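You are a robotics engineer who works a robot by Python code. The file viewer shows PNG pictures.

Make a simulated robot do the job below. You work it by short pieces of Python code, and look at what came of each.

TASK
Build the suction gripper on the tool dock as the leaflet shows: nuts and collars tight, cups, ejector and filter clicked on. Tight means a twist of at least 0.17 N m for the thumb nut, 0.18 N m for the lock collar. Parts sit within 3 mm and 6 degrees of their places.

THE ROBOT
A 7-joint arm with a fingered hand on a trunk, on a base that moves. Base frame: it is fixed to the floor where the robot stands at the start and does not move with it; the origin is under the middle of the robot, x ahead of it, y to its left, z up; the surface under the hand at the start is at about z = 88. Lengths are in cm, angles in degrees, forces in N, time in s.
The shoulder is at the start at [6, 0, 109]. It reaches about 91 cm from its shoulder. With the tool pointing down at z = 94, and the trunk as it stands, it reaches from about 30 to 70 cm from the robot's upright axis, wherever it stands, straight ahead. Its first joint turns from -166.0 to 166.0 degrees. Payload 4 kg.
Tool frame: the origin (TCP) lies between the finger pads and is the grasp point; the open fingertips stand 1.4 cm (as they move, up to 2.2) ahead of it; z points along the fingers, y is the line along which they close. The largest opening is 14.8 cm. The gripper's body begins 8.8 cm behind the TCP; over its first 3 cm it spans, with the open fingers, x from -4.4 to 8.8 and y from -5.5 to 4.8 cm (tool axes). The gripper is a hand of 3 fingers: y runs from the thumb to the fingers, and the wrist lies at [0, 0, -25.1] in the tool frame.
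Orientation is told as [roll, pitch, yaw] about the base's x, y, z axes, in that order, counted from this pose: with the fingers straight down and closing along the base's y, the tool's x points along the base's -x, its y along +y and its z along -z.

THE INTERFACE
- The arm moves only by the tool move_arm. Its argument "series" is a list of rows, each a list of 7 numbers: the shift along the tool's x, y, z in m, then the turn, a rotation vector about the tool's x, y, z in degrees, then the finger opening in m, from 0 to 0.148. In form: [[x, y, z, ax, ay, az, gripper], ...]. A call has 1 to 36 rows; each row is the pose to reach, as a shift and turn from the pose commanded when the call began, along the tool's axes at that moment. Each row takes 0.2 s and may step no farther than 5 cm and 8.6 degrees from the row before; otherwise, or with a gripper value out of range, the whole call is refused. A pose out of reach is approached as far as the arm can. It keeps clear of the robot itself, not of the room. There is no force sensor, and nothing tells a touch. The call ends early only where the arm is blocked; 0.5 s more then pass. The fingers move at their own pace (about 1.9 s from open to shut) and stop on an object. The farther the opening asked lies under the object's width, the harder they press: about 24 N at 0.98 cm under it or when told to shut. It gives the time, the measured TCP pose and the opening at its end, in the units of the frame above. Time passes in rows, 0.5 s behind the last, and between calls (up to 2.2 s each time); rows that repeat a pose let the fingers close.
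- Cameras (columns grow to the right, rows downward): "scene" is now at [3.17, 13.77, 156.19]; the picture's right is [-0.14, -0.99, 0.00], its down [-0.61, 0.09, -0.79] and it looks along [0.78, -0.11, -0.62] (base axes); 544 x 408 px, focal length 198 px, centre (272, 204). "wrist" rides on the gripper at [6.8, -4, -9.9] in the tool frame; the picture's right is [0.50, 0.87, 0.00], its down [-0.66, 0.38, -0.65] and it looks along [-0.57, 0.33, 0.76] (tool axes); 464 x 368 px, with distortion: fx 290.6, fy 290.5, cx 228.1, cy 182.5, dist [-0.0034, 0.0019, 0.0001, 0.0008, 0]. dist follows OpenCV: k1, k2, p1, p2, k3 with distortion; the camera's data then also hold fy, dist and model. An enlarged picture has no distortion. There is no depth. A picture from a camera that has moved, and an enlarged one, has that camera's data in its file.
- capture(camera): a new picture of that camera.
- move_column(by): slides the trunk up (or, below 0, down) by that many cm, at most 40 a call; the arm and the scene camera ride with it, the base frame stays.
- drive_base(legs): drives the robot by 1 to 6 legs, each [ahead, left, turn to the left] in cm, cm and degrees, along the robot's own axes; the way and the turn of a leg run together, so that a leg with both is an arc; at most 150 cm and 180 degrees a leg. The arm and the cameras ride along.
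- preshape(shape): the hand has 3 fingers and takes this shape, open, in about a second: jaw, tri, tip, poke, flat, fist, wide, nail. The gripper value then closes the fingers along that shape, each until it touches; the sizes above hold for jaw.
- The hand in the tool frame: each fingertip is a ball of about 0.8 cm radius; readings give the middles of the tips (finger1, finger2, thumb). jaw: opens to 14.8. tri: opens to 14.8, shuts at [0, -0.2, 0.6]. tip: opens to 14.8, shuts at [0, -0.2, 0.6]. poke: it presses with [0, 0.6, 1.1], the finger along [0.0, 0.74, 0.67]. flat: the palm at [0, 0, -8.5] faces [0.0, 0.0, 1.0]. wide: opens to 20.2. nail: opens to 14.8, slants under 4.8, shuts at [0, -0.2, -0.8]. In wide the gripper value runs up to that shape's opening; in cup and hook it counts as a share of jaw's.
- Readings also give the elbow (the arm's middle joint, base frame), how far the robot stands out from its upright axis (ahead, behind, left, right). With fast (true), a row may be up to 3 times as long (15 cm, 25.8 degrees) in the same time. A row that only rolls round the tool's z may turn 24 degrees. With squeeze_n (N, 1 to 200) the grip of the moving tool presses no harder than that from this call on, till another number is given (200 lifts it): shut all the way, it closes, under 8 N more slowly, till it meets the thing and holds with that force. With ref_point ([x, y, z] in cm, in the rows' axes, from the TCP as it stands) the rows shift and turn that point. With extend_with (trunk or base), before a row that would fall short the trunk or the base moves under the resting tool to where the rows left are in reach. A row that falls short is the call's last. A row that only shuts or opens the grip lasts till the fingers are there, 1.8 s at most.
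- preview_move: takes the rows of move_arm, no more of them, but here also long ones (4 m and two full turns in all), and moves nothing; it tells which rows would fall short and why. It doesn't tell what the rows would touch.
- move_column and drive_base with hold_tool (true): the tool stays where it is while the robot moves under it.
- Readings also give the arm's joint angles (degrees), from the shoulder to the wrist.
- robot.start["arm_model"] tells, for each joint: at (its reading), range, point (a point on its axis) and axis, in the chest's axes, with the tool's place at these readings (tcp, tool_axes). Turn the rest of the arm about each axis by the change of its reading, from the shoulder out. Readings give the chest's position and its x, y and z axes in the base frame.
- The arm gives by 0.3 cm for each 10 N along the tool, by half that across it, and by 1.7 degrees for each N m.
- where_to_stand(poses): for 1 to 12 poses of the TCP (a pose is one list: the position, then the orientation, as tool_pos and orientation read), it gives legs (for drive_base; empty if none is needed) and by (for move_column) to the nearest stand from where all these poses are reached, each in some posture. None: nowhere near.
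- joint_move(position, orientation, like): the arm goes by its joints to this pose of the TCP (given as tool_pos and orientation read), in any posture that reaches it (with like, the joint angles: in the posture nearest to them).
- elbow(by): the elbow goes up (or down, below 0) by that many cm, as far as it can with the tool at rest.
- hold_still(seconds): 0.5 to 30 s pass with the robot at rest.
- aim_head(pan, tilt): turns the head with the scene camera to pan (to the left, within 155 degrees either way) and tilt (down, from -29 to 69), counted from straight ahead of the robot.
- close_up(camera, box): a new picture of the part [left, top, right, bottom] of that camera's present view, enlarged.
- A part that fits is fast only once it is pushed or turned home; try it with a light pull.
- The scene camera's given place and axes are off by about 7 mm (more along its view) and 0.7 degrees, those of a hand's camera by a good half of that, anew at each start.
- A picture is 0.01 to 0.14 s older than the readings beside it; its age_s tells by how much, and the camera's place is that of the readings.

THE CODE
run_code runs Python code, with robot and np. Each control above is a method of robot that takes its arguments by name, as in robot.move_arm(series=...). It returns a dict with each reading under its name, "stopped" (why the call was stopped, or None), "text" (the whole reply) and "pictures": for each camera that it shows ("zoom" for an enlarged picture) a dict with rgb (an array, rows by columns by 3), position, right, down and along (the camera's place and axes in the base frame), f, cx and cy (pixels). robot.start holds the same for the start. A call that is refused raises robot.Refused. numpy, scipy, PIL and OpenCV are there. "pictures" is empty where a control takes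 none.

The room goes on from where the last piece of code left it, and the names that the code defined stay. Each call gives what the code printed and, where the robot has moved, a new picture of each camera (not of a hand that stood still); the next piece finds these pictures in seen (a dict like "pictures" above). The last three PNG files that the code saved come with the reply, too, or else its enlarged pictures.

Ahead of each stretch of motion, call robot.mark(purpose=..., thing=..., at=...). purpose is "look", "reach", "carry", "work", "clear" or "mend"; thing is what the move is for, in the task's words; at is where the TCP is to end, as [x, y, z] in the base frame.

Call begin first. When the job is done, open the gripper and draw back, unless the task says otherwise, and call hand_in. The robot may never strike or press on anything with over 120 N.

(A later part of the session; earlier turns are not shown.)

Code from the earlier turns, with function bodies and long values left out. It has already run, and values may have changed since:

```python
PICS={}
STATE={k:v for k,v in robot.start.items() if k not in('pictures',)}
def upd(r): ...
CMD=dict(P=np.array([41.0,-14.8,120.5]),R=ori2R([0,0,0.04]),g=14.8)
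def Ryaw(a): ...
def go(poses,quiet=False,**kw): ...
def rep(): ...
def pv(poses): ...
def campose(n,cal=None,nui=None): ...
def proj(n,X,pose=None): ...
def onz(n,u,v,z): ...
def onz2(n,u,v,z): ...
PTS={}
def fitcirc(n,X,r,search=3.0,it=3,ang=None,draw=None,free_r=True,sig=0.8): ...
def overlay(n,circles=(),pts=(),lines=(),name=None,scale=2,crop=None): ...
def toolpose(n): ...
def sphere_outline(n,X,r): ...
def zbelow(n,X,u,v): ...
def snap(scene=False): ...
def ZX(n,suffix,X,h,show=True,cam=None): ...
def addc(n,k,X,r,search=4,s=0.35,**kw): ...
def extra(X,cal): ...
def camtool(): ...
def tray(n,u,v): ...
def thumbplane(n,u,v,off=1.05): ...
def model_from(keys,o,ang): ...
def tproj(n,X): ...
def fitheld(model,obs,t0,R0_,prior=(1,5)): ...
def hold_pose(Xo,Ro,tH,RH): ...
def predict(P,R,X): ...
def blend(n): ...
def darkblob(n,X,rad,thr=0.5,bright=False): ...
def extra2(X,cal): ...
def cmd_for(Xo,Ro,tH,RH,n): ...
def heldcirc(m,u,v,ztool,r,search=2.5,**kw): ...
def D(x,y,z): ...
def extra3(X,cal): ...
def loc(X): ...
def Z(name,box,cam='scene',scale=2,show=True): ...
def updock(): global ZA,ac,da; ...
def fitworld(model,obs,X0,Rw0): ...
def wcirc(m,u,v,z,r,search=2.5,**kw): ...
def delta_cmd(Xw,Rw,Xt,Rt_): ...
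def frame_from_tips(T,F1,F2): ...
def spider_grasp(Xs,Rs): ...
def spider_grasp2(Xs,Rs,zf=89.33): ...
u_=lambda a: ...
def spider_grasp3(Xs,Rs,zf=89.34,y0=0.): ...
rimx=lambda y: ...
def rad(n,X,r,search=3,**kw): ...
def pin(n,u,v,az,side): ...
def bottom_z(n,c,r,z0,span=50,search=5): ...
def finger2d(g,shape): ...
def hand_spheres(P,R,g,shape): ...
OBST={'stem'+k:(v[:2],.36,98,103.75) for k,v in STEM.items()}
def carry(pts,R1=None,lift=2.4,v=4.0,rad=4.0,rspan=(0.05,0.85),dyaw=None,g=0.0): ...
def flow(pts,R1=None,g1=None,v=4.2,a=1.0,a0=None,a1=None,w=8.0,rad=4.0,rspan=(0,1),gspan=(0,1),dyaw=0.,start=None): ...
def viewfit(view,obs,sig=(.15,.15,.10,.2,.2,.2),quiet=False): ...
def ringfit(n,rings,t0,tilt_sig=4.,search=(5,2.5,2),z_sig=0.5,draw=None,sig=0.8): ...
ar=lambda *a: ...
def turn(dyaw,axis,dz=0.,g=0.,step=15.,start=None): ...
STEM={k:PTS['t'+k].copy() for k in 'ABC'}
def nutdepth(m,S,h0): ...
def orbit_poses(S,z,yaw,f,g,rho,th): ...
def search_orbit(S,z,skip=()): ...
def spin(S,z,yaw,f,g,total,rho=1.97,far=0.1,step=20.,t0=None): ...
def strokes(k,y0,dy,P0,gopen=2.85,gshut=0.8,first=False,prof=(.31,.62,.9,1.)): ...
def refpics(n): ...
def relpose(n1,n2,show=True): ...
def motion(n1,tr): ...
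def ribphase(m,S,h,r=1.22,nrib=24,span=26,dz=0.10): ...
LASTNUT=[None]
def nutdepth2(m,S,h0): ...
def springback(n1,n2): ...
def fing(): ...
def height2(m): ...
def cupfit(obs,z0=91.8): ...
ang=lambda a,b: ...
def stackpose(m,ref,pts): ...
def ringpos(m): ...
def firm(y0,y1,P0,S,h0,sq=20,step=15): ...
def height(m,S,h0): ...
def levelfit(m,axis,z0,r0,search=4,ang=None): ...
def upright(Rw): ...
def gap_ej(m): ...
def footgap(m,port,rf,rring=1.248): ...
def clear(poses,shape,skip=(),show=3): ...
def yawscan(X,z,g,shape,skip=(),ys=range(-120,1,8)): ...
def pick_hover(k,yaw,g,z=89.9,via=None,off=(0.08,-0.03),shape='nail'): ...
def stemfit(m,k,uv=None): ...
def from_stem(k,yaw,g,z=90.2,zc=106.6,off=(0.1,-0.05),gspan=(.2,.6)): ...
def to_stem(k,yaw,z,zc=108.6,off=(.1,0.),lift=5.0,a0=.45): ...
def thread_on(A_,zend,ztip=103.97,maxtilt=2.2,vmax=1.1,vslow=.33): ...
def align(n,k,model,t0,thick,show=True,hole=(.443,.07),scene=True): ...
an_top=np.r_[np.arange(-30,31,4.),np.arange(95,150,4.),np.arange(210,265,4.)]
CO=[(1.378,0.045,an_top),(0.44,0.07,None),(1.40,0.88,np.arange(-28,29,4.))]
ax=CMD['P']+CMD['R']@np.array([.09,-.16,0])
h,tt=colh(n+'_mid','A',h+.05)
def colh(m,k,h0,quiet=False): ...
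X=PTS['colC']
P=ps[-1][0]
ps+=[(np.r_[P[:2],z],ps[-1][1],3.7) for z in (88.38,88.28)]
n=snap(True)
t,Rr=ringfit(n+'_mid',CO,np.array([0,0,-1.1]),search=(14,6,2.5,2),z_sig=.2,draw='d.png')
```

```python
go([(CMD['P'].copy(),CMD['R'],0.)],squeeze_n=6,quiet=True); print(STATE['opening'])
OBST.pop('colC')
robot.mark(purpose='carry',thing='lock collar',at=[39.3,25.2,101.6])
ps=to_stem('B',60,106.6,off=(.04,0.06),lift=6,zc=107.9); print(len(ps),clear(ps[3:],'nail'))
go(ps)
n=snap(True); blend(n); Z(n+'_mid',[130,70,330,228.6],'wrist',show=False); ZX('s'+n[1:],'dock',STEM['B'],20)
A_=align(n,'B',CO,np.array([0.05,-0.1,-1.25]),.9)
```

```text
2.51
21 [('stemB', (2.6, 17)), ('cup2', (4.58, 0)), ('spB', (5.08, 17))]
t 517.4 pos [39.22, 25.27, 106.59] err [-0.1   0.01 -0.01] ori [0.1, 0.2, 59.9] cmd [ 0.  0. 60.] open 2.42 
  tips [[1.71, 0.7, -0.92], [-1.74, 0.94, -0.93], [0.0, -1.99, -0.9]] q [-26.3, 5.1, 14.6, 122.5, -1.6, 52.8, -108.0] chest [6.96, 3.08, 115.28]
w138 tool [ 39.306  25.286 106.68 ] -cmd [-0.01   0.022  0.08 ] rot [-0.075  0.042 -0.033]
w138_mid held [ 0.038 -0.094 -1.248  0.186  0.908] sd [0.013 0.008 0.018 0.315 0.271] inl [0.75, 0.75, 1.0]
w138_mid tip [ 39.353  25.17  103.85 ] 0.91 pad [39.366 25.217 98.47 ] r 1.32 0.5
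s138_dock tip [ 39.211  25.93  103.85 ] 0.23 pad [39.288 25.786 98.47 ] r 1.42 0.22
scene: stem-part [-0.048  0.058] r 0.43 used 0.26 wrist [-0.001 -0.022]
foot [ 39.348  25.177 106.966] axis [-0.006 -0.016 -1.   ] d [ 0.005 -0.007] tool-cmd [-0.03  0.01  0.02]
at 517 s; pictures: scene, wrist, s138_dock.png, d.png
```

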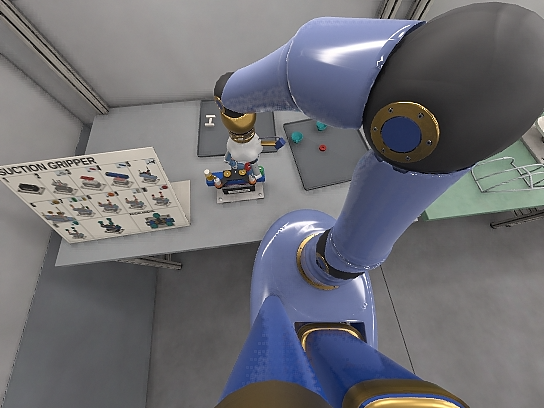

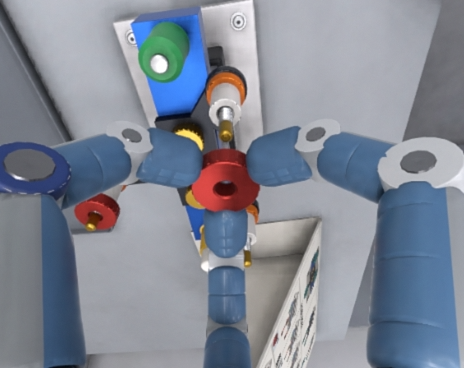

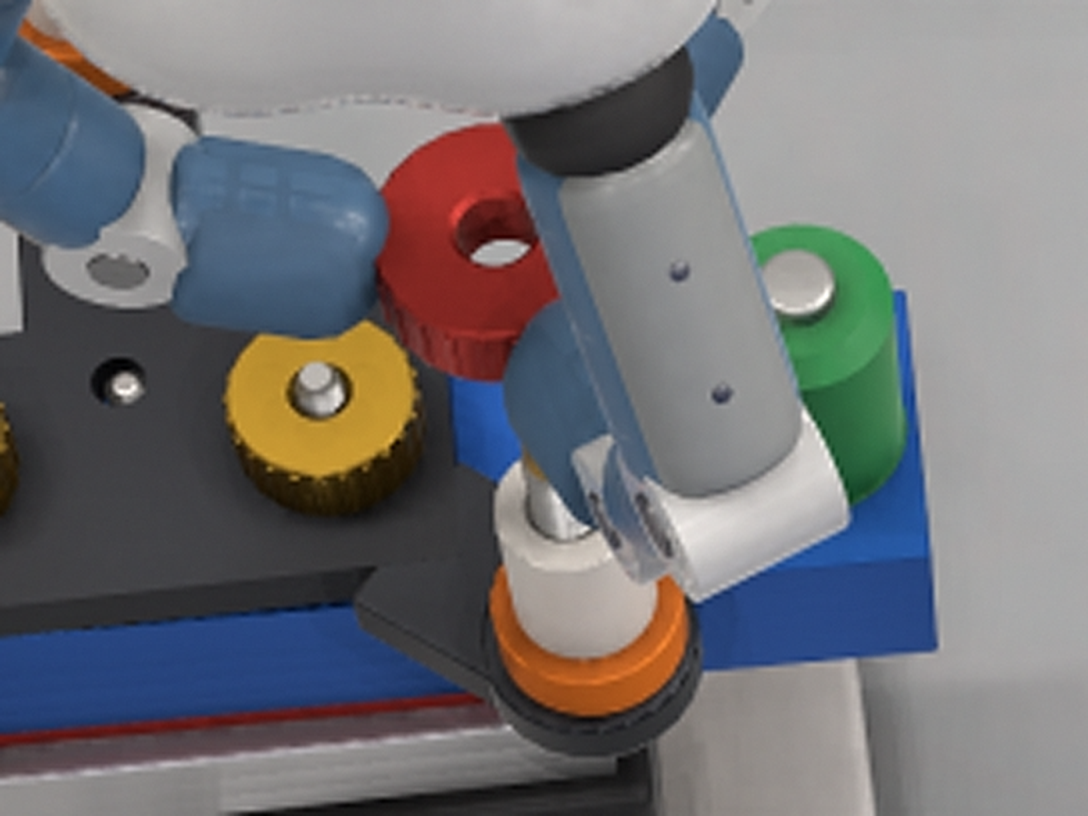

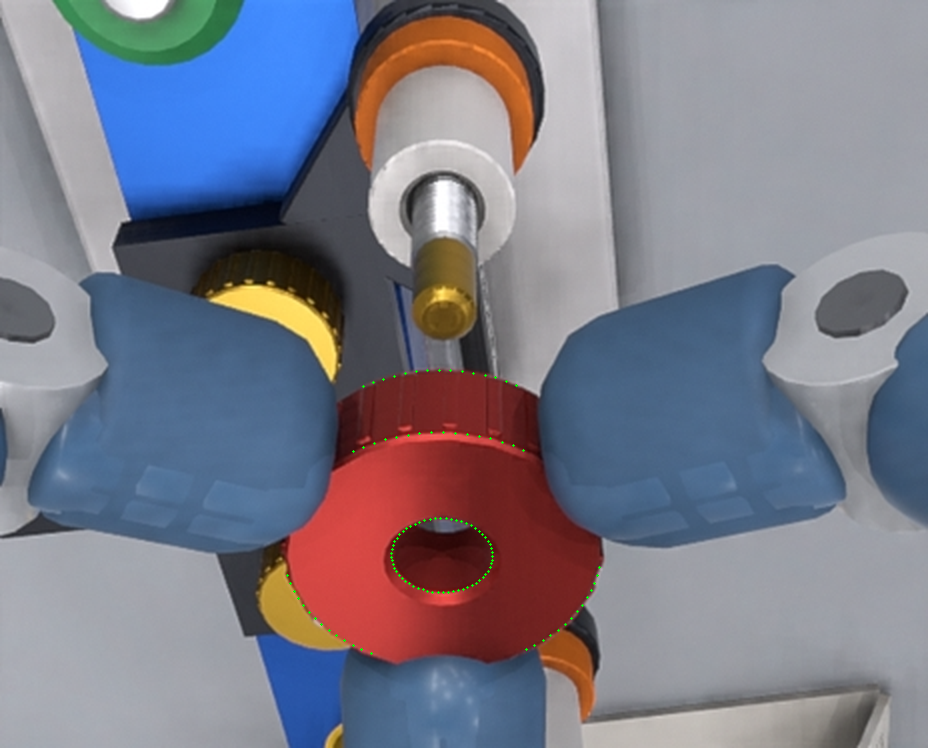

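```python
ps=thread_on(A_,101.98); ax=ps[-1][0]+ps[-1][1]@np.array([.05,-.1,0])
ps2=turn(-200,ax,dz=-.04,step=18.5,start=ps[-1]); cl=clear(ps+ps2,'nail',skip=('stemB','spB')); print(cl)
assert cl[0][1][0]>.35
go(ps); n=snap(); blend(n); Z(n+'_mid',[130,90,330,248.6],'wrist',show=False); h,tt=colh(n+'_mid','B',.97)
assert abs(h-.97)<.15 and abs(STATE['tool_pos'][2]-CMD['P'][2])<.3
robot.mark(purpose='work',thing='lock collar',at=[39.3,25.2,101.6])
go(ps2); print(fing())
n=snap(True); blend(n); Z(n+'_mid',[130,90,330,248.6],'wrist')
h,tt=colh(n+'_mid','B',h+.07)
```

```text
[('ejector', (1.02, 17)), ('washB', (2.22, 21)), ('studR', (2.66, 12))]
t 519.8 pos [39.2, 25.22, 101.88] err [-0.12 -0.04  0.27] ori [0.0, 0.1, 59.8] cmd [ 0.  0. 60.] open 2.27 
  tips [[1.65, 0.75, -0.69], [-1.62, 0.98, -0.86], [0.0, -1.99, -0.9]] q [-26.8, 10.3, 14.6, 126.4, -3.6, 43.9, -106.1] chest [6.94, 3.05, 115.29]
w139 tool [ 39.208  25.36  101.863] -cmd [-0.113  0.103  0.249] rot [-0.051  0.217 -0.123]
w139_mid tip [39.319 25.114] 0.71 above collar [1.025 1.022 1.049] knurl (14.05, 16.6) collar mid in tool [ 0.11 -0.13 -0.76]
t 522.5 pos [39.26, 25.19, 101.75] err [-0.15  0.14  0.18] ori [0.0, 0.0, -139.8] cmd [   0.    0. -140.] open 2.34 
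  tips [[1.66, 0.8, -0.93], [-1.71, 0.91, -0.85], [0.0, -1.99, -0.9]] q [-51.0, 10.4, -11.8, 126.7, 3.0, 43.2, 87.0] chest [7.06, 2.99, 115.44]
('r', array([1.84, 1.94, 1.99]), 'az', array([-4.3,  2. ,  0. ]))
w140 tool [ 39.329  25.183 101.835] -cmd [-0.08   0.128  0.261] rot [-0.148 -0.081  0.196]
w140_mid tip [39.318 25.141] 0.83 above collar [1.111 1.129 1.172] knurl (8.19, 10.3) collar mid in tool [-0.01 -0.04 -0.71]
at 522 s; pictures: scene, wrist, w140_mid.png
```

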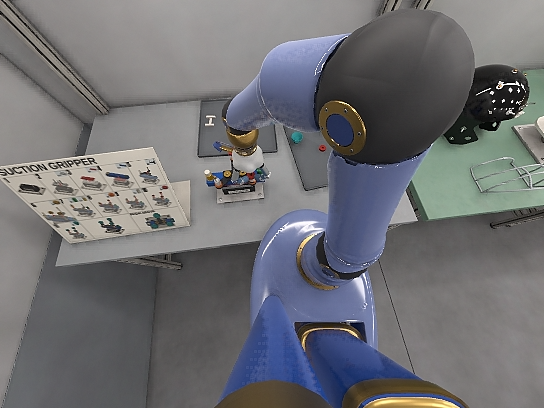

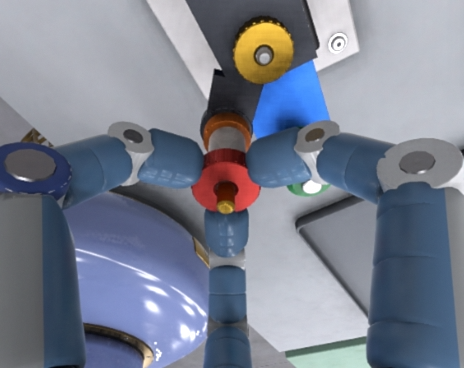

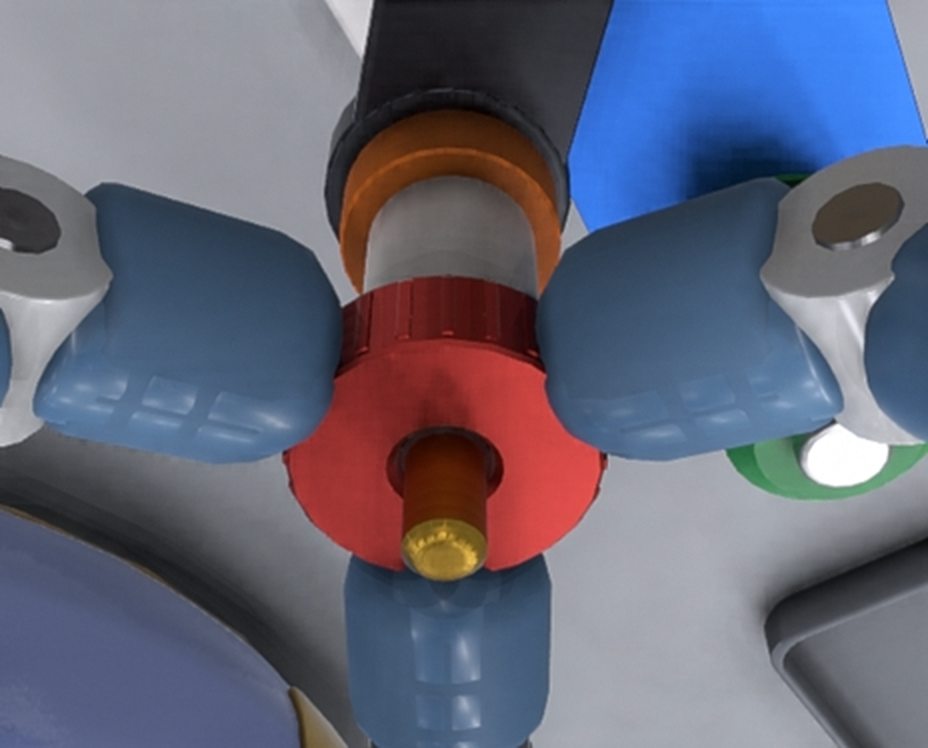

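```python
def rayof(n,u,v):
    C=campose(n)[0]; X=np.array(onz(n,u,v,88.)).ravel(); d=X-C; return C,d/np.linalg.norm(d)
print([k for k in PICS if k.startswith('s') and '_' not in k])
s='s140'; Z(s+'_leaf',[120,135,220,245]); 
from PIL import Image
Image.fromarray(np.asarray(PICS['w138']['rgb'],np.uint8)).crop((220,190,370,368)).resize((750,890),Image.LANCZOS).save('lf.png')
```

```text
['s0', 's1', 's2', 's3', 's4', 's5', 's6', 's8', 's9', 's11', 's12', 's13', 's14', 's15', 's17', 's18', 's21', 's22', 's23', 's24', 's25', 's26', 's29', 's30', 's31', 's32', 's33', 's34', 's35', 's36', 's38', 's39', 's40', 's41', 's42', 's43', 's46', 's47', 's48', 's49', 's50', 's51', 's52', 's53', 's54', 's55', 's60', 's76', 's78', 's79', 's80', 's86', 's87', 's88', 's89', 's97', 's99', 's100', 's101', 's102', 's103', 's104', 's105', 's106', 's107', 's108', 's109', 's110', 's113', 's114', 's115', 's116', 's118', 's119', 's122', 's123', 's125', 's126', 's127', 's128', 's129', 's130', 's131', 's132', 's133', 's134', 's135', 's136', 's137', 's138', 's140']
at 522 s; pictures: s140_leaf.png, lf.png
```

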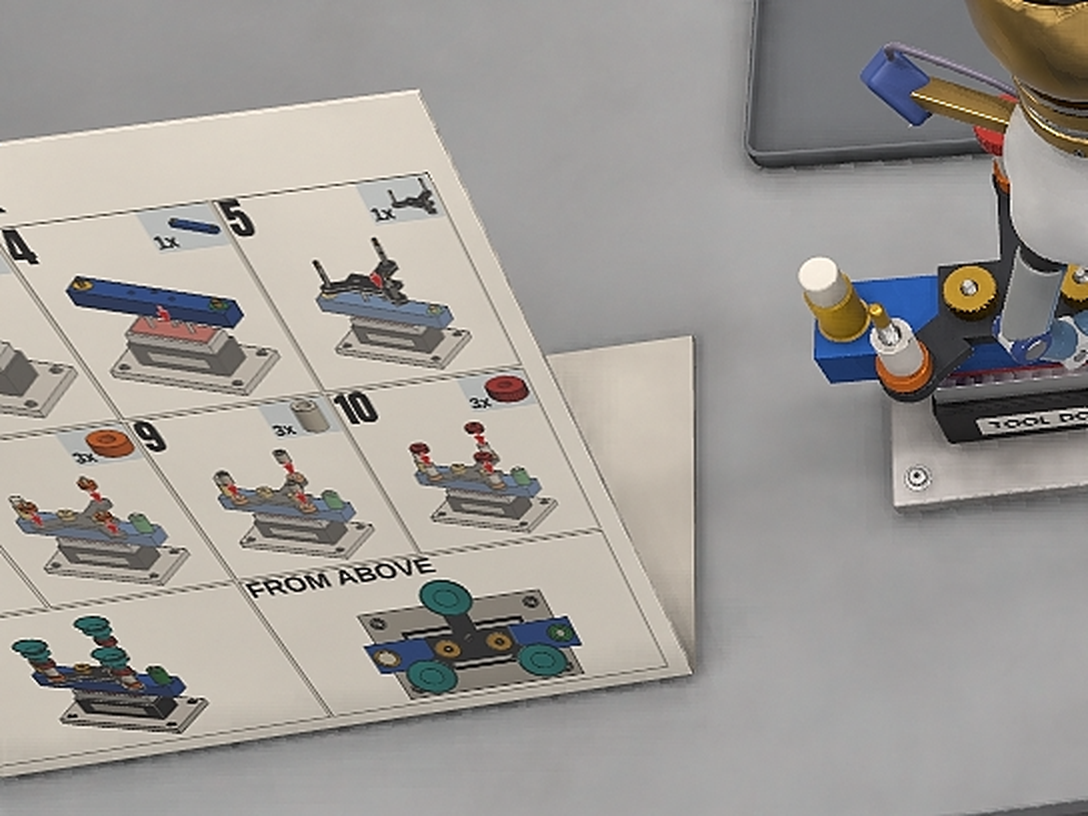

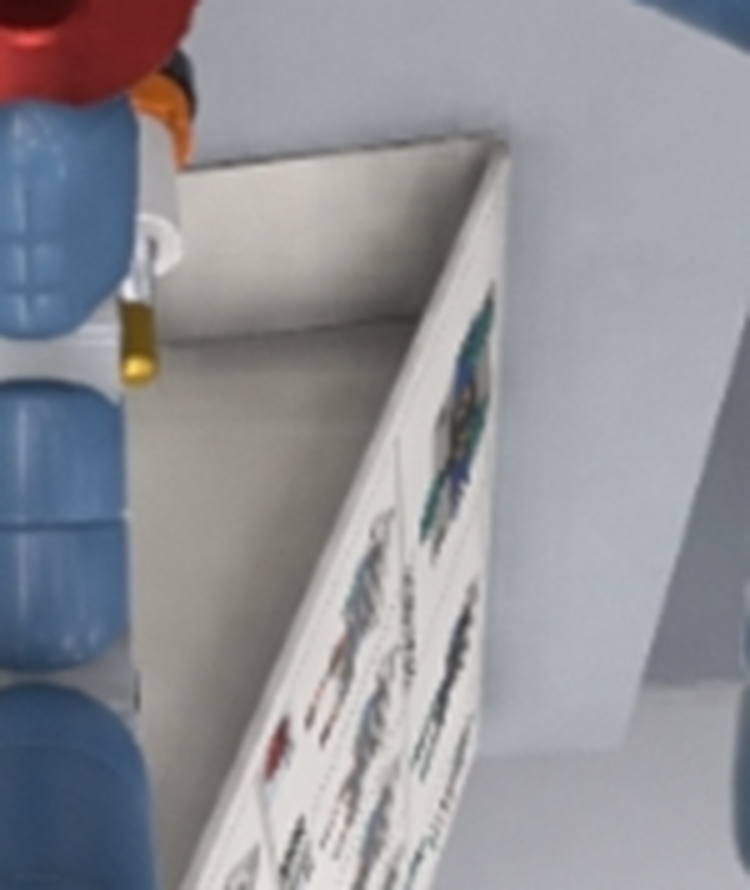

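```python
m='s140_leaf'
C1,a=rayof(m,419/2,90/2); _,b=rayof(m,692/2,674/2)
C2,c=rayof('w138',220+495/5,190+145/5); _,d=rayof('w138',220+183/5,190+888/5)
n2=np.cross(c,d); 
for v in (a,b): print((C1+v*((C2-C1)@n2)/(v@n2)).round(1))
print(np.array(onz(m,692/2,674/2,88.1)).round(1),np.array(onz(m,692/2,337/2,88.3)).round(1))
```

```text
[ 41.   50.7 114.4]
[26.3 48.6 87.9]
[26.2 48.6 88.1] [45.  51.4 88.3]
at 522 s; pictures: none, as the robot has not moved
```

```python
OBST['coB']=(STEM['B'][:2].copy(),1.42,101.47,102.95)
robot.mark(purpose='clear',thing='lock collar',at=[39.4,25.1,106.6])
go([(CMD['P'].copy(),CMD['R'],3.7)],quiet=True)
X=PTS['colB']; robot.mark(purpose='reach',thing='lock collar',at=[X[0],X[1],88.3])
ps=from_stem('colB',-48,3.7,z=88.6,off=(.08,-.04)); P=ps[-1][0]; ps+=[(np.r_[P[:2],z],ps[-1][1],3.7) for z in (88.38,88.28)]
print(len(ps),clear(ps,'nail',skip=('colB',),show=5))
go(ps)
n=snap(True); blend(n); Z(n+'_mid',[130,70,330,228.6],'wrist',show=False); ZX('s'+n[1:],'dock',D(0,0,100),28)
t,Rr=ringfit(n+'_mid',CO,np.array([0,0,-1.1]),search=(14,6,2.5,2),z_sig=.2,draw='d.png')
```

```text
24 [('coB', (0.18, 0)), ('stemB', (1.22, 0)), ('spB', (1.24, 0)), ('ejector', (1.67, 0)), ('cup2', (1.9, 23))]
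t 528.7 pos [60.37, -3.0, 88.56] err [-0.03  0.17  0.28] ori [-0.2, 0.0, -48.0] cmd [  0.   0. -48.] open 3.61 
  tips [[2.3, 1.25, -0.83], [-2.26, 1.25, -0.73], [0.03, -2.78, -0.83]] q [1.0, 43.5, -8.5, 100.6, 9.5, 36.7, -57.0] chest [7.13, 3.03, 115.3]
w141 tool [60.373 -3.093 88.629] -cmd [-0.026  0.074  0.349] rot [-0.185  0.068  0.068]
w141_mid held [ 0.091 -0.052 -1.151  0.084  1.017] sd [0.012 0.007 0.015 0.288 0.251] inl [0.84, 0.85, 1.0]
at 529 s; pictures: scene, wrist, s141_dock.png, d.png
```

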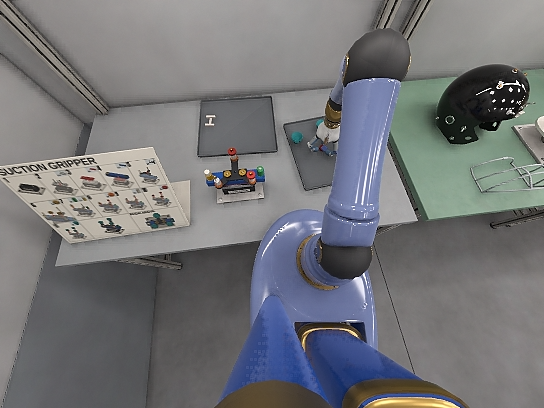

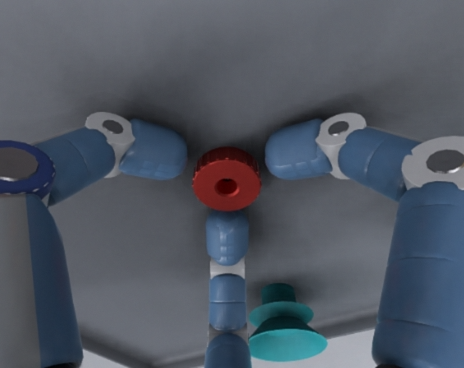

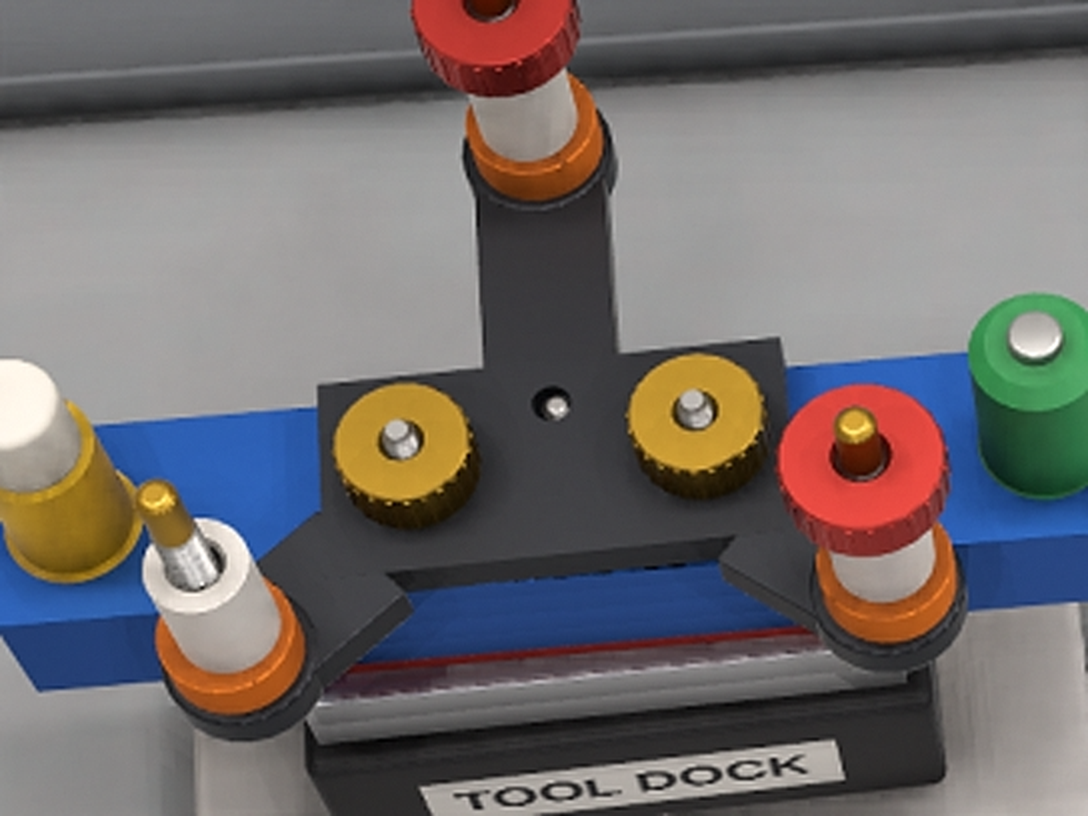

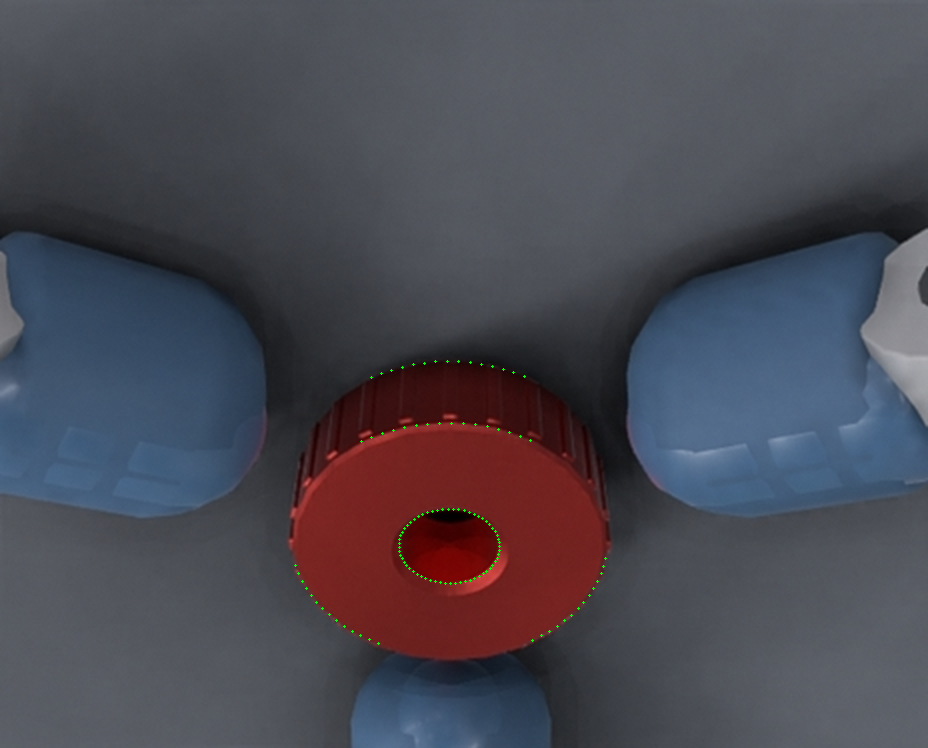

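```python
go([(CMD['P'].copy(),CMD['R'],0.)],squeeze_n=6,quiet=True); print(STATE['opening'])
OBST.pop('colB')
robot.mark(purpose='carry',thing='lock collar',at=[38.0,36.5,101.6])
ps=to_stem('C',60,106.6,off=(.07,0.08),lift=6,zc=107.9); print(len(ps),clear(ps[3:],'nail'))
go(ps)
n=snap(True); blend(n); Z(n+'_mid',[130,70,330,228.6],'wrist',show=False); ZX('s'+n[1:],'dock',STEM['C'],20)
A_=align(n,'C',CO,np.array([0.05,-0.1,-1.25]),.9)
```

```text
2.54
24 [('stemC', (2.59, 20)), ('stemB', (4.41, 14)), ('cup2', (4.5, 0))]
t 534.6 pos [37.89, 36.53, 106.64] err [-0.08 -0.02  0.04] ori [0.0, 0.2, 59.8] cmd [ 0.  0. 60.] open 2.53 
  tips [[1.65, 1.01, -0.91], [-1.58, 0.87, -0.9], [-0.01, -2.12, -0.85]] q [-34.4, 17.2, 22.7, 107.7, -7.9, 56.8, -89.4] chest [7.01, 2.99, 115.45]
w142 tool [ 37.834  36.713 106.767] -cmd [-0.136  0.163  0.167] rot [-0.091  0.116 -0.035]
w142_mid held [ 0.134 -0.129 -1.278  0.618  0.45 ] sd [0.011 0.007 0.015 0.279 0.254] inl [0.91, 0.77, 1.0]
w142_mid tip [ 37.964  36.449 103.85 ] 1.0 pad [37.952 36.423 98.47 ] r 1.37 0.67
s142_dock tip [ 37.9   36.47 103.85] 0 pad [37.995 36.533 98.47 ] r 1.30 0.41
scene: stem-part [0.002 0.042] r 0.44 used 0.00 wrist [0.002 0.042]
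foot [ 37.966  36.394 107.03 ] axis [ 0.004 -0.014 -1.   ] d [-0.002  0.054] tool-cmd [-0.05  0.04  0.05]
at 535 s; pictures: scene, wrist, s142_dock.png, d.png
```

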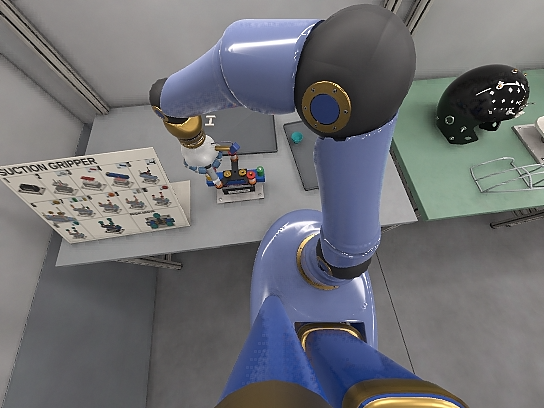

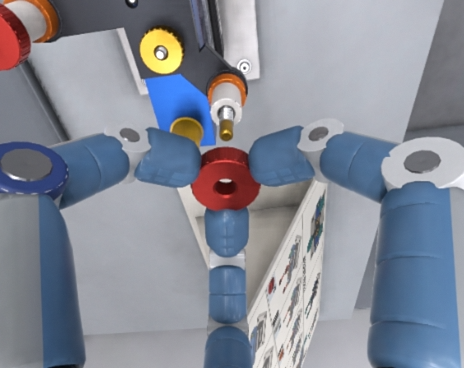

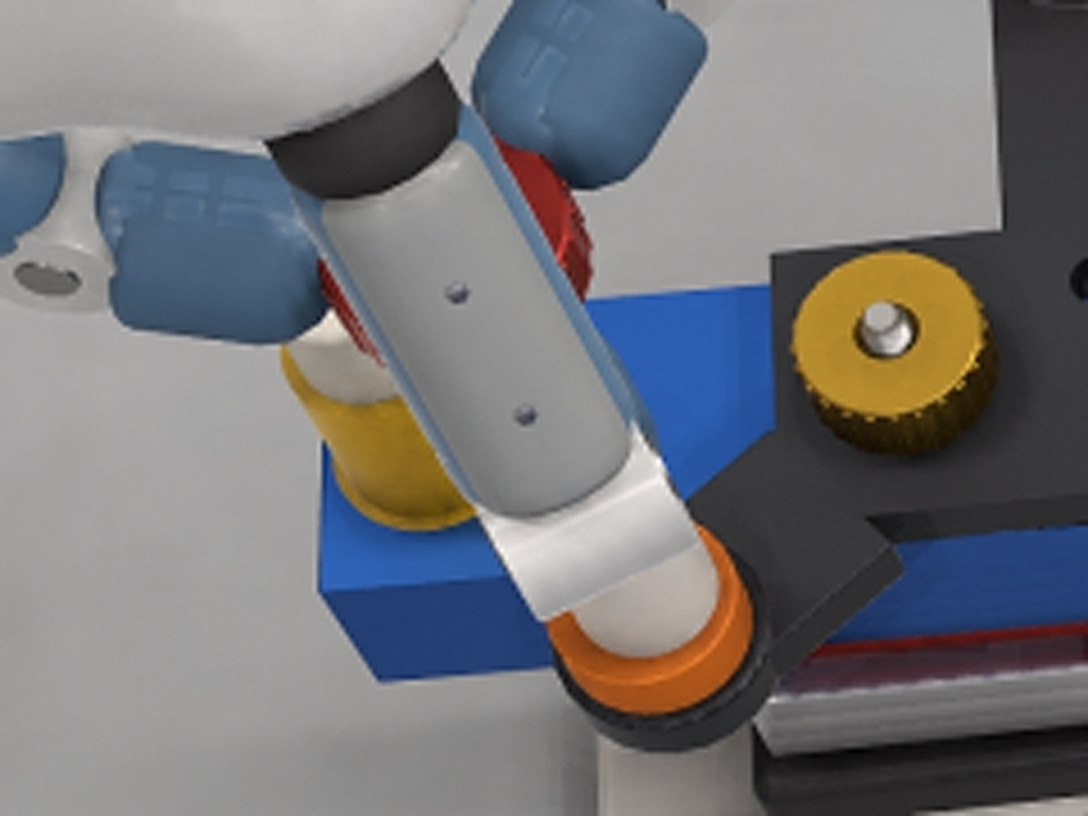

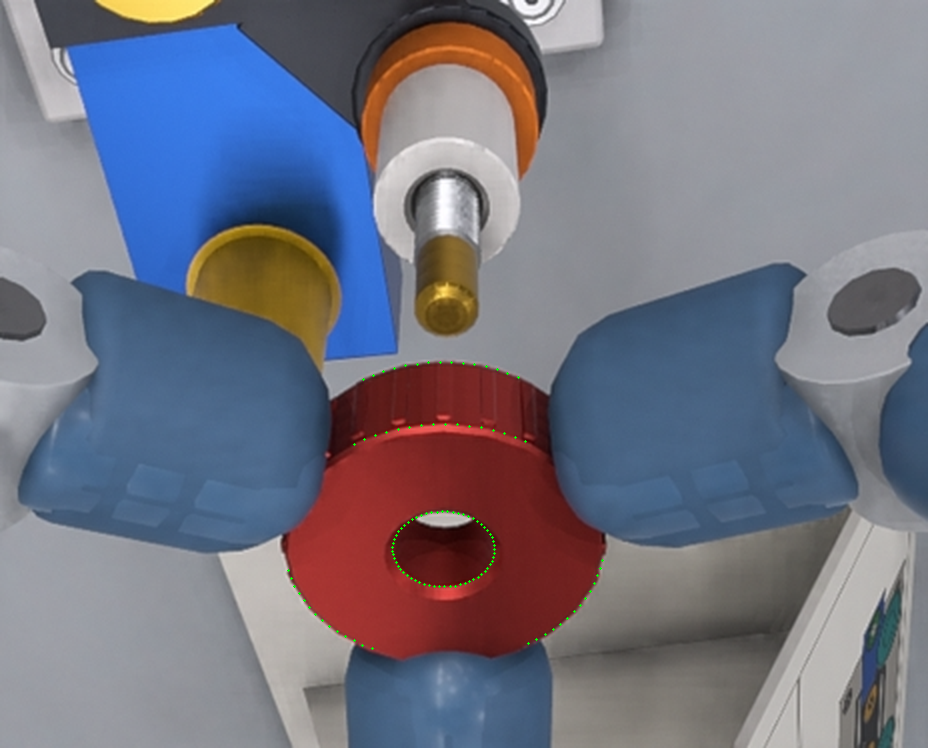

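```python
ps=thread_on(A_,102.02); ax=ps[-1][0]+ps[-1][1]@np.array([.1,-.11,0])
ps2=turn(-200,ax,dz=-.02,step=18.5,start=ps[-1]); cl=clear(ps+ps2,'nail',skip=('stemC','spC')); print(cl)
assert cl[0][1][0]>.35
go(ps); n=snap(); blend(n); Z(n+'_mid',[130,90,330,248.6],'wrist',show=False); h,tt=colh(n+'_mid','C',.97)
assert abs(h-.97)<.15 and abs(STATE['tool_pos'][2]-CMD['P'][2])<.35
robot.mark(purpose='work',thing='lock collar',at=[38.0,36.5,101.6])
go(ps2); print(fing())
n=snap(True); blend(n); Z(n+'_mid',[130,90,330,248.6],'wrist')
h,tt=colh(n+'_mid','C',h+.07)
OBST['coC']=(STEM['C'][:2].copy(),1.42,101.47,102.95)
for k in 'ABC':
    print(k,clear([(np.r_[STEM[k][:2],102.55],Ryaw(y),3.4) for y in range(-180,180,5)],'jaw',skip=('stem'+k,'sp'+k,'co'+k)))
print(finger2d(3.4,'jaw'),finger2d(2.5,'jaw'),finger2d(3.7,'nail'),finger2d(14.8,'jaw'))
```

```text
[('filter', (0.71, 12)), ('washC', (2.22, 21)), ('studL', (2.6, 17))]
t 536.9 pos [37.9, 36.69, 101.74] err [-0.07  0.09  0.15] ori [0.0, 0.1, 59.8] cmd [ 0.  0. 60.] open 2.22 
  tips [[1.58, 0.85, -0.91], [-1.55, 0.78, -0.95], [0.06, -1.88, -0.89]] q [-35.4, 21.8, 21.9, 111.3, -10.6, 48.9, -87.1] chest [6.99, 2.98, 115.45]
w143 tool [ 37.679  36.701 101.806] -cmd [-0.289  0.097  0.217] rot [-0.1    0.11  -0.064]
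w143_mid tip [37.927 36.448] 0.69 above collar [0.983 0.946 1.085] knurl (12.97, 6.3) collar mid in tool [ 0.15 -0.14 -0.86]
t 539.6 pos [37.94, 36.37, 101.76] err [-0.07  0.06  0.19] ori [-0.1, 0.0, -140.4] cmd [   0.    0. -140.] open 2.22 
  tips [[1.58, 0.85, -0.91], [-1.41, 0.77, -0.9], [0.06, -1.88, -0.89]] q [-67.8, 21.0, -17.5, 111.9, 8.6, 48.2, 95.9] chest [7.19, 3.15, 115.37]
('r', array([1.79, 1.61, 1.88]), 'az', array([-1.7,  1.4,  1.8]))
w144 tool [ 37.894  36.227 101.71 ] -cmd [-0.114 -0.087  0.141] rot [ 0.1    0.068 -0.258]
w144_mid tip [37.905 36.399] 0.69 above collar [1.071 1.063 1.205] knurl (9.48, 2.1) collar mid in tool [ 0.02 -0.11 -0.8 ]
A [('washA', (2.1, 0)), ('nutL', (3.27, 15)), ('nutR', (3.3, 48))]
B [('ejector', (0.14, 22)), ('nutR', (1.73, 64)), ('studR', (1.82, 16))]
C [('filter', (0.27, 16)), ('nutL', (1.76, 71)), ('studL', (1.85, 71))]
(array([2.5, 0.6]), array([ 3.192, -1.8  ]), array([ 5.28 , -4.419])) (array([2.05, 0.6 ]), array([ 2.794, -1.8  ]), array([ 5.   , -4.321])) (array([ 2.65, -0.8 ]), array([ 4.75, -1.8 ]), array([ 6.151, -4.843])) (array([8.2, 0.6]), array([ 7.5, -1.8]), array([ 6.27 , -4.916]))
at 540 s; pictures: scene, wrist, w144_mid.png
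```

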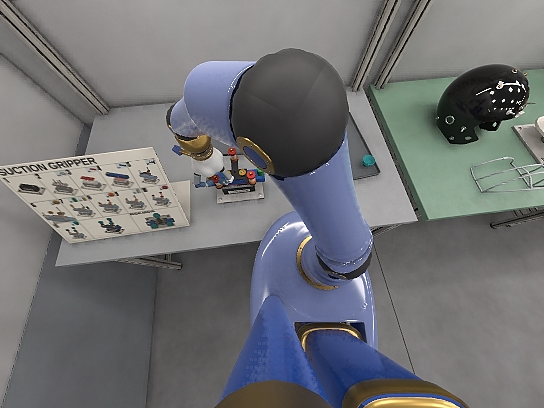

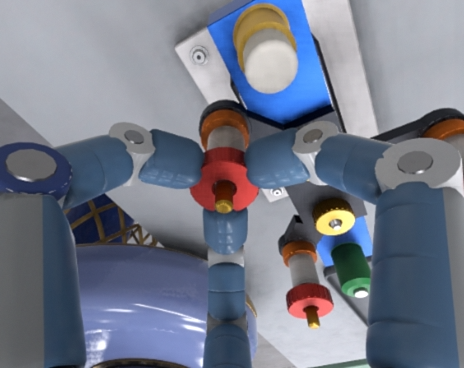

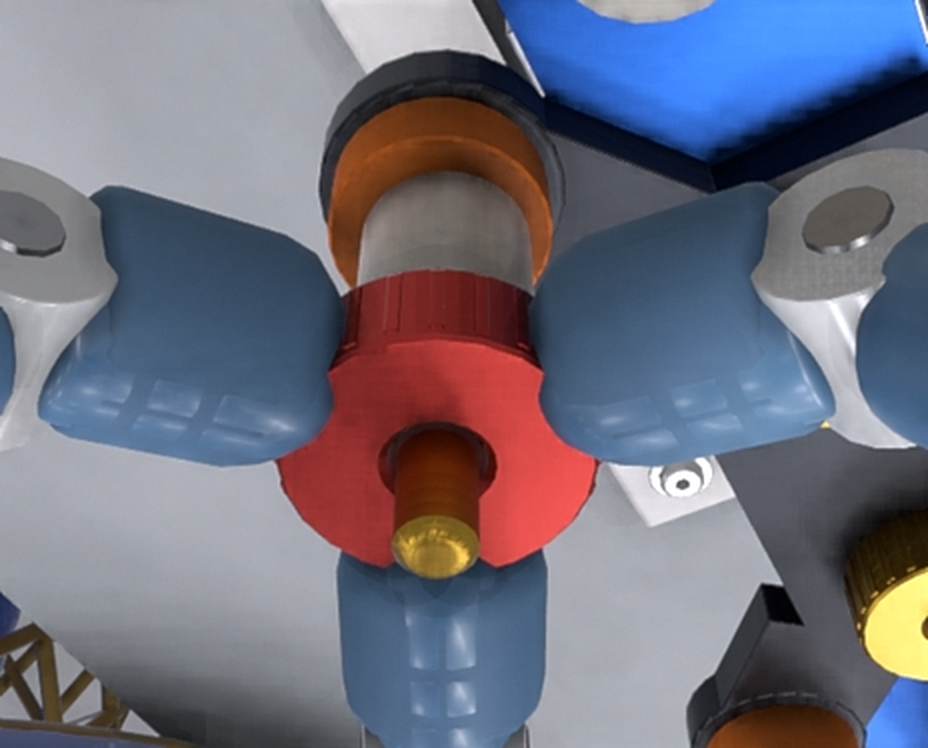

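```python
def prof(dy,vmax=22.5):
    k=int(np.ceil(abs(dy)/vmax+.9)); w=np.ones(k); w[0]=w[-1]=.55; return np.cumsum(w)/w.sum()
def cycle(AX,z,y0,dy,gopen=3.4,back=True,dzback=0.):
    ps=[(np.r_[AX,z],Ryaw(y0),0.)]+[(np.r_[AX,z-.125*dy/360*f],Ryaw(y0-dy*f),0.) for f in prof(dy)]
    z1=z-.125*dy/360; ps.append((np.r_[AX,z1],Ryaw(y0-dy),gopen))
    if back: ps+=[(np.r_[AX,z1+dzback*f],Ryaw(y0-dy+dy*f),gopen) for f in prof(dy)]
    return ps,z1
AX={'C':np.array([37.99,36.41])}
pre=[(CMD['P'].copy(),CMD['R'],g) for g in np.arange(3.4,14.9,1.)]
print('open in place',clear(pre,'jaw',skip=('coC','stemC','spC')))
ps=[(np.r_[AX['C'],z],Ryaw(y),g) for z,y,g in [(102.4,-138,13.5),(103.5,-134,12),(104.0,-127,10.5)]]
yy=-127+(80+127)*prof(207); ps+=[(np.r_[AX['C'],104.0],Ryaw(y),max(3.4,9-1.5*i)) for i,y in enumerate(yy)]
ps+=[(np.r_[AX['C'],z],Ryaw(y),3.4) for z,y in [(103.6,88),(103.25,94),(103.1,97)]]
print(len(ps),clear([(p,R,min(14.8,g+2.5)) for p,R,g in ps[:8]]+ps[8:],'jaw',skip=('coC','stemC','spC')))
c1,z1=cycle(AX['C'],103.1,97,270,back=False)
pv(ps+c1)
```

```text
open in place [('filter', (1.12, 2)), ('washC', (1.16, 0)), ('nutL', (1.61, 1))]
17 [('filter', (0.85, 4)), ('coB', (2.28, 2)), ('washC', (2.57, 16))]
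32 rows; every row is in reach
fingertips at the last pose, as now bent (base frame): [[39.6, 35.9, 103.9], [36.6, 35.6, 103.9], [37.7, 38.4, 103.9]]
at 540 s; pictures: scene, wrist
```

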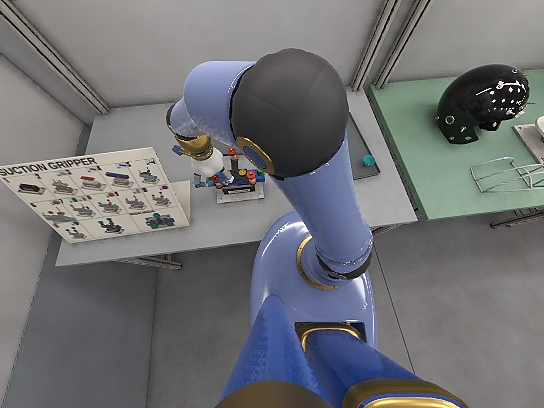

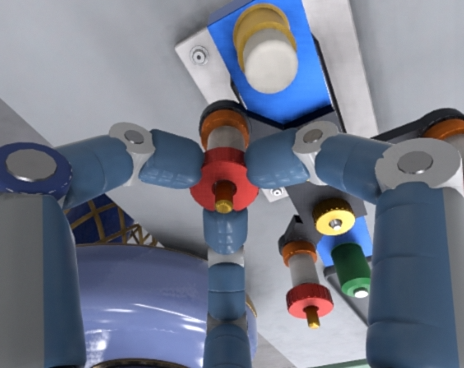

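```python
robot.mark(purpose='reach',thing='lock collar',at=[38.0,36.4,103.1])
upd(robot.preshape(shape='jaw')); CMD['g']=14.8; rep()
go(ps)
n=snap(); blend(n); Z(n+'_mid',[130,70,330,228.6],'wrist'); h,tt=colh(n+'_mid','C',1.07)
```

```text
t 540.5 pos [37.93, 36.41, 101.6] err [-0.08  0.1   0.03] ori [-0.2, -0.1, -140.0] cmd [   0.    0. -140.] open 14.14 
  tips [[6.58, 3.75, 0.78], [-6.61, 3.84, 0.92], [0.04, -7.69, 0.67]] q [-67.8, 21.1, -17.4, 111.9, 8.6, 48.2, 95.8] chest [7.18, 3.17, 115.37]
t 544.2 pos [37.9, 36.38, 102.99] err [-0.09 -0.03 -0.11] ori [0.2, 0.2, 97.0] cmd [ 0.  0. 97.] open 3.41 
  tips [[2.19, 1.28, 0.57], [-2.21, 1.17, 0.61], [-0.01, -2.48, 0.64]] q [-32.0, 20.8, 25.4, 110.5, -11.1, 51.5, -124.1] chest [7.18, 3.15, 115.39]
w145 tool [ 37.873  36.344 103.158] -cmd [-0.117 -0.066  0.058] rot [-0.226  0.275  0.05 ]
w145_mid tip [37.845 36.585] 0.43 above collar [1.25  1.305 1.357] knurl (7.26, 21.0) collar mid in tool [-0.21  0.07  0.87]
at 544 s; pictures: scene, wrist, w145_mid.png
```

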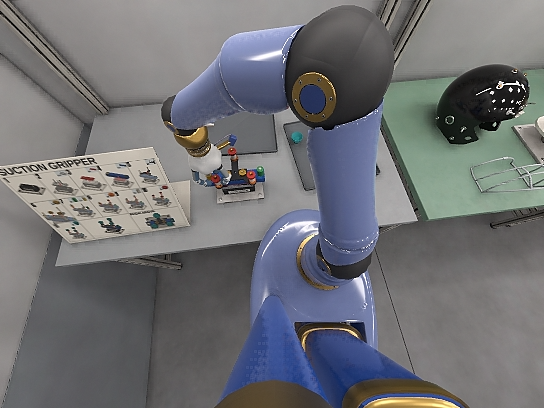

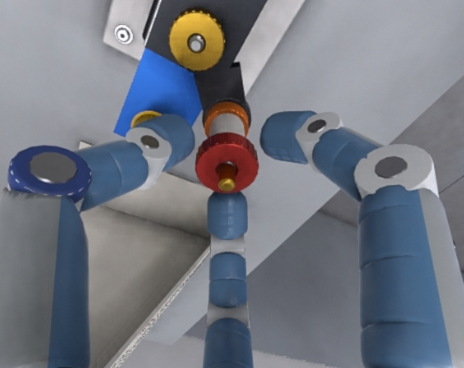

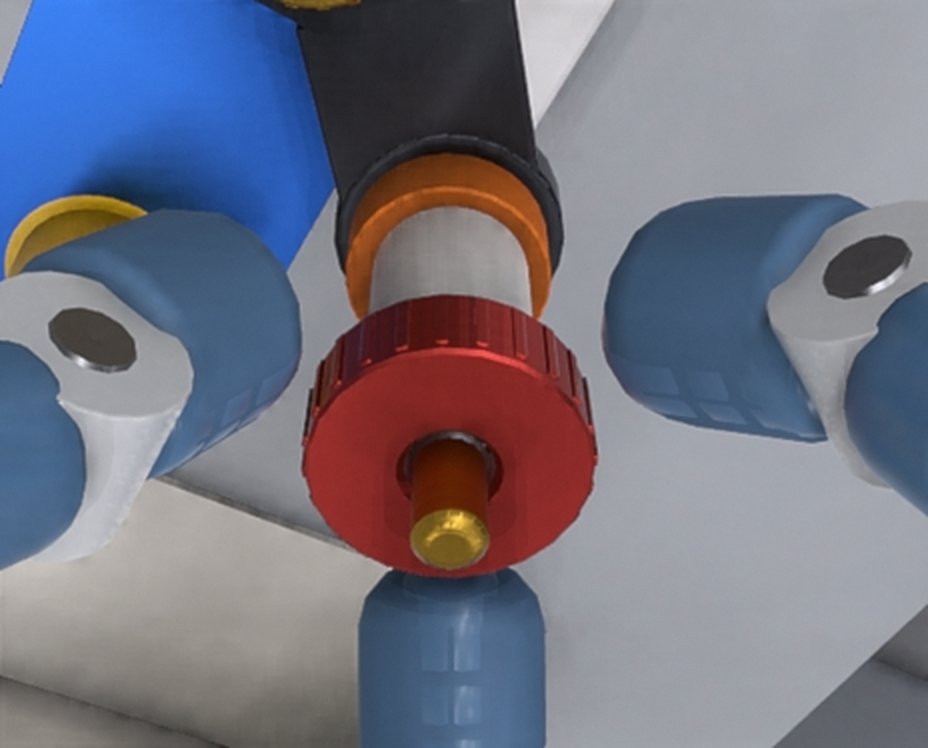

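```python
def tipfit(m,k):
    S=STEM[k]; p=PICS[m]; im=np.asarray(p['rgb'],float); C=campose(m)[0]; a0=np.degrees(np.arctan2(C[1]-S[1],C[0]-S[0]))
    u0,v0=proj(m,S); yy,xx=np.mgrid[:im.shape[0],:im.shape[1]]; sc=p['f']/np.linalg.norm(C-S)
    mk=(np.hypot(xx-u0,yy-v0)<.7*sc)&(im[...,1]>.62*im[...,0])&(im[...,2]<.62*im[...,1])&(im[...,0]>50)
    from scipy.ndimage import binary_fill_holes,binary_closing,label
    mk=binary_fill_holes(binary_closing(mk,iterations=2)); lb,kk=label(mk); mk=lb==1+np.argmax([(lb==i).sum() for i in range(1,kk+1)])
    X=np.array(onz(m,xx[mk].mean()+.5,yy[mk].mean()+.5,103.86)).ravel()
    t,rr,rms,sh=fitcirc(m,X,.345,2.5,ang=a0+np.arange(0,360,5.),free_r=False)
    return t,sh,X,a0,C
def colh(m,k,h0,quiet=False):
    """stem tip above the collar's top face, and the knurl's phase"""
    S=STEM[k]; t,sh,X,a0,C=tipfit(m,k)
    e=(C-t)[:2]; L=np.linalg.norm(e); e/=L; out=[]
    for r,z,an in [(1.378,.045,an_top),(1.378,.045,np.arange(-26,27,2.)),(1.40,.88,np.arange(-26,27,2.))]:
        h=h0
        for it in range(3):
            cc,rr,rms,s2=fitcirc(m,np.r_[t[:2],S[2]-h-z],r,8 if it==0 else 3,ang=a0+an,free_r=len(an)>30); h=h+((cc-t)[:2]@e)/(L/(C[2]-S[2]+h+z))
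        out.append(h)
    h=float(np.median(out)); LASTNUT[0]=np.r_[t[:2],S[2]-h]; P,R=toolpose(m); ph=ribphase(m,S,0,r=1.42,span=24,dz=.06); tt=(np.r_[t[:2],S[2]-h-.45]-P)@R
    if not quiet: print(m,'tip',t[:2].round(3),(X-t)[:2].round(3),round(sh,2),'above collar',np.round(out,3),'knurl',ph,'collar mid in tool',tt.round(2))
    return h,tt
for m,k in [('w135','A'),('w136','A'),('w139','B'),('w140','B'),('w143','C'),('w144','C'),('w145','C')]: colh(m+'_mid',k,1.05)
ringfit('w145_mid',CO,np.array([0,0,.25]),search=(10,5,2.5,2));
```

```text
w135_mid tip [48.481 32.061] [ 0.002 -0.03 ] 0.97 above collar [1.018 0.922 1.058] knurl (2.71, 11.6) collar mid in tool [ 0.07 -0.13 -0.92]
w136_mid tip [48.516 32.065] [0.017 0.017] 0.85 above collar [1.042 1.01  1.135] knurl (8.15, 1.3) collar mid in tool [ 0.04 -0.17 -0.92]
w139_mid tip [39.309 25.096] [-0.003 -0.031] 0.89 above collar [1.006 0.998 1.024] knurl (14.47, 17.6) collar mid in tool [ 0.13 -0.13 -0.78]
w140_mid tip [39.328 25.162] [0.013 0.021] 0.88 above collar [1.085 1.096 1.136] knurl (8.27, 10.2) collar mid in tool [ 0.01 -0.05 -0.75]
w143_mid tip [37.937 36.427] [-0.    -0.033] 0.9 above collar [1.013 0.919 1.054] knurl (12.67, 12.9) collar mid in tool [ 0.16 -0.16 -0.83]
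w144_mid tip [37.9   36.429] [0.014 0.021] 0.82 above collar [1.042 1.028 1.165] knurl (8.69, 2.1) collar mid in tool [ 0.03 -0.14 -0.83]
w145_mid tip [37.897 36.473] [ 0.006 -0.038] 0.6 above collar [1.096 1.119 1.157] knurl (8.18, 21.5) collar mid in tool [-0.09  0.03  0.68]
w145_mid held [ 0.02  -0.02   0.059  0.553  0.364] sd [0.012 0.008 0.019 0.36  0.267] inl [0.93, 0.32, 1.0]
at 544 s; pictures: none, as the robot has not moved
```

```python
robot.mark(purpose='work',thing='lock collar',at=[38.0,36.4,102.7])
z=103.1
for i in range(3):
    c,z=cycle(AX['C'],z,97,270); go(c,squeeze_n=11,quiet=True)
    n=snap(); blend(n); Z(n+'_mid',[130,70,330,228.6],'wrist',show=(i==2)); hprev=h if i else 1.1; h,tt=colh(n+'_mid','C',hprev+.09); print(STATE['time'])
    if abs(h-hprev-.09)>.06: break
```

```text
w146 tool [ 37.901  36.467 103.089] -cmd [-0.089  0.057  0.083] rot [-0.21   0.266  0.169]
w146_mid tip [37.918 36.469] [ 0.028 -0.059] 0.47 above collar [1.226 1.253 1.296] knurl (12.66, 23.8) collar mid in tool [-0.04  0.    0.76]
551.7
at 552 s; pictures: scene, wrist, 1011_zoom.png
```

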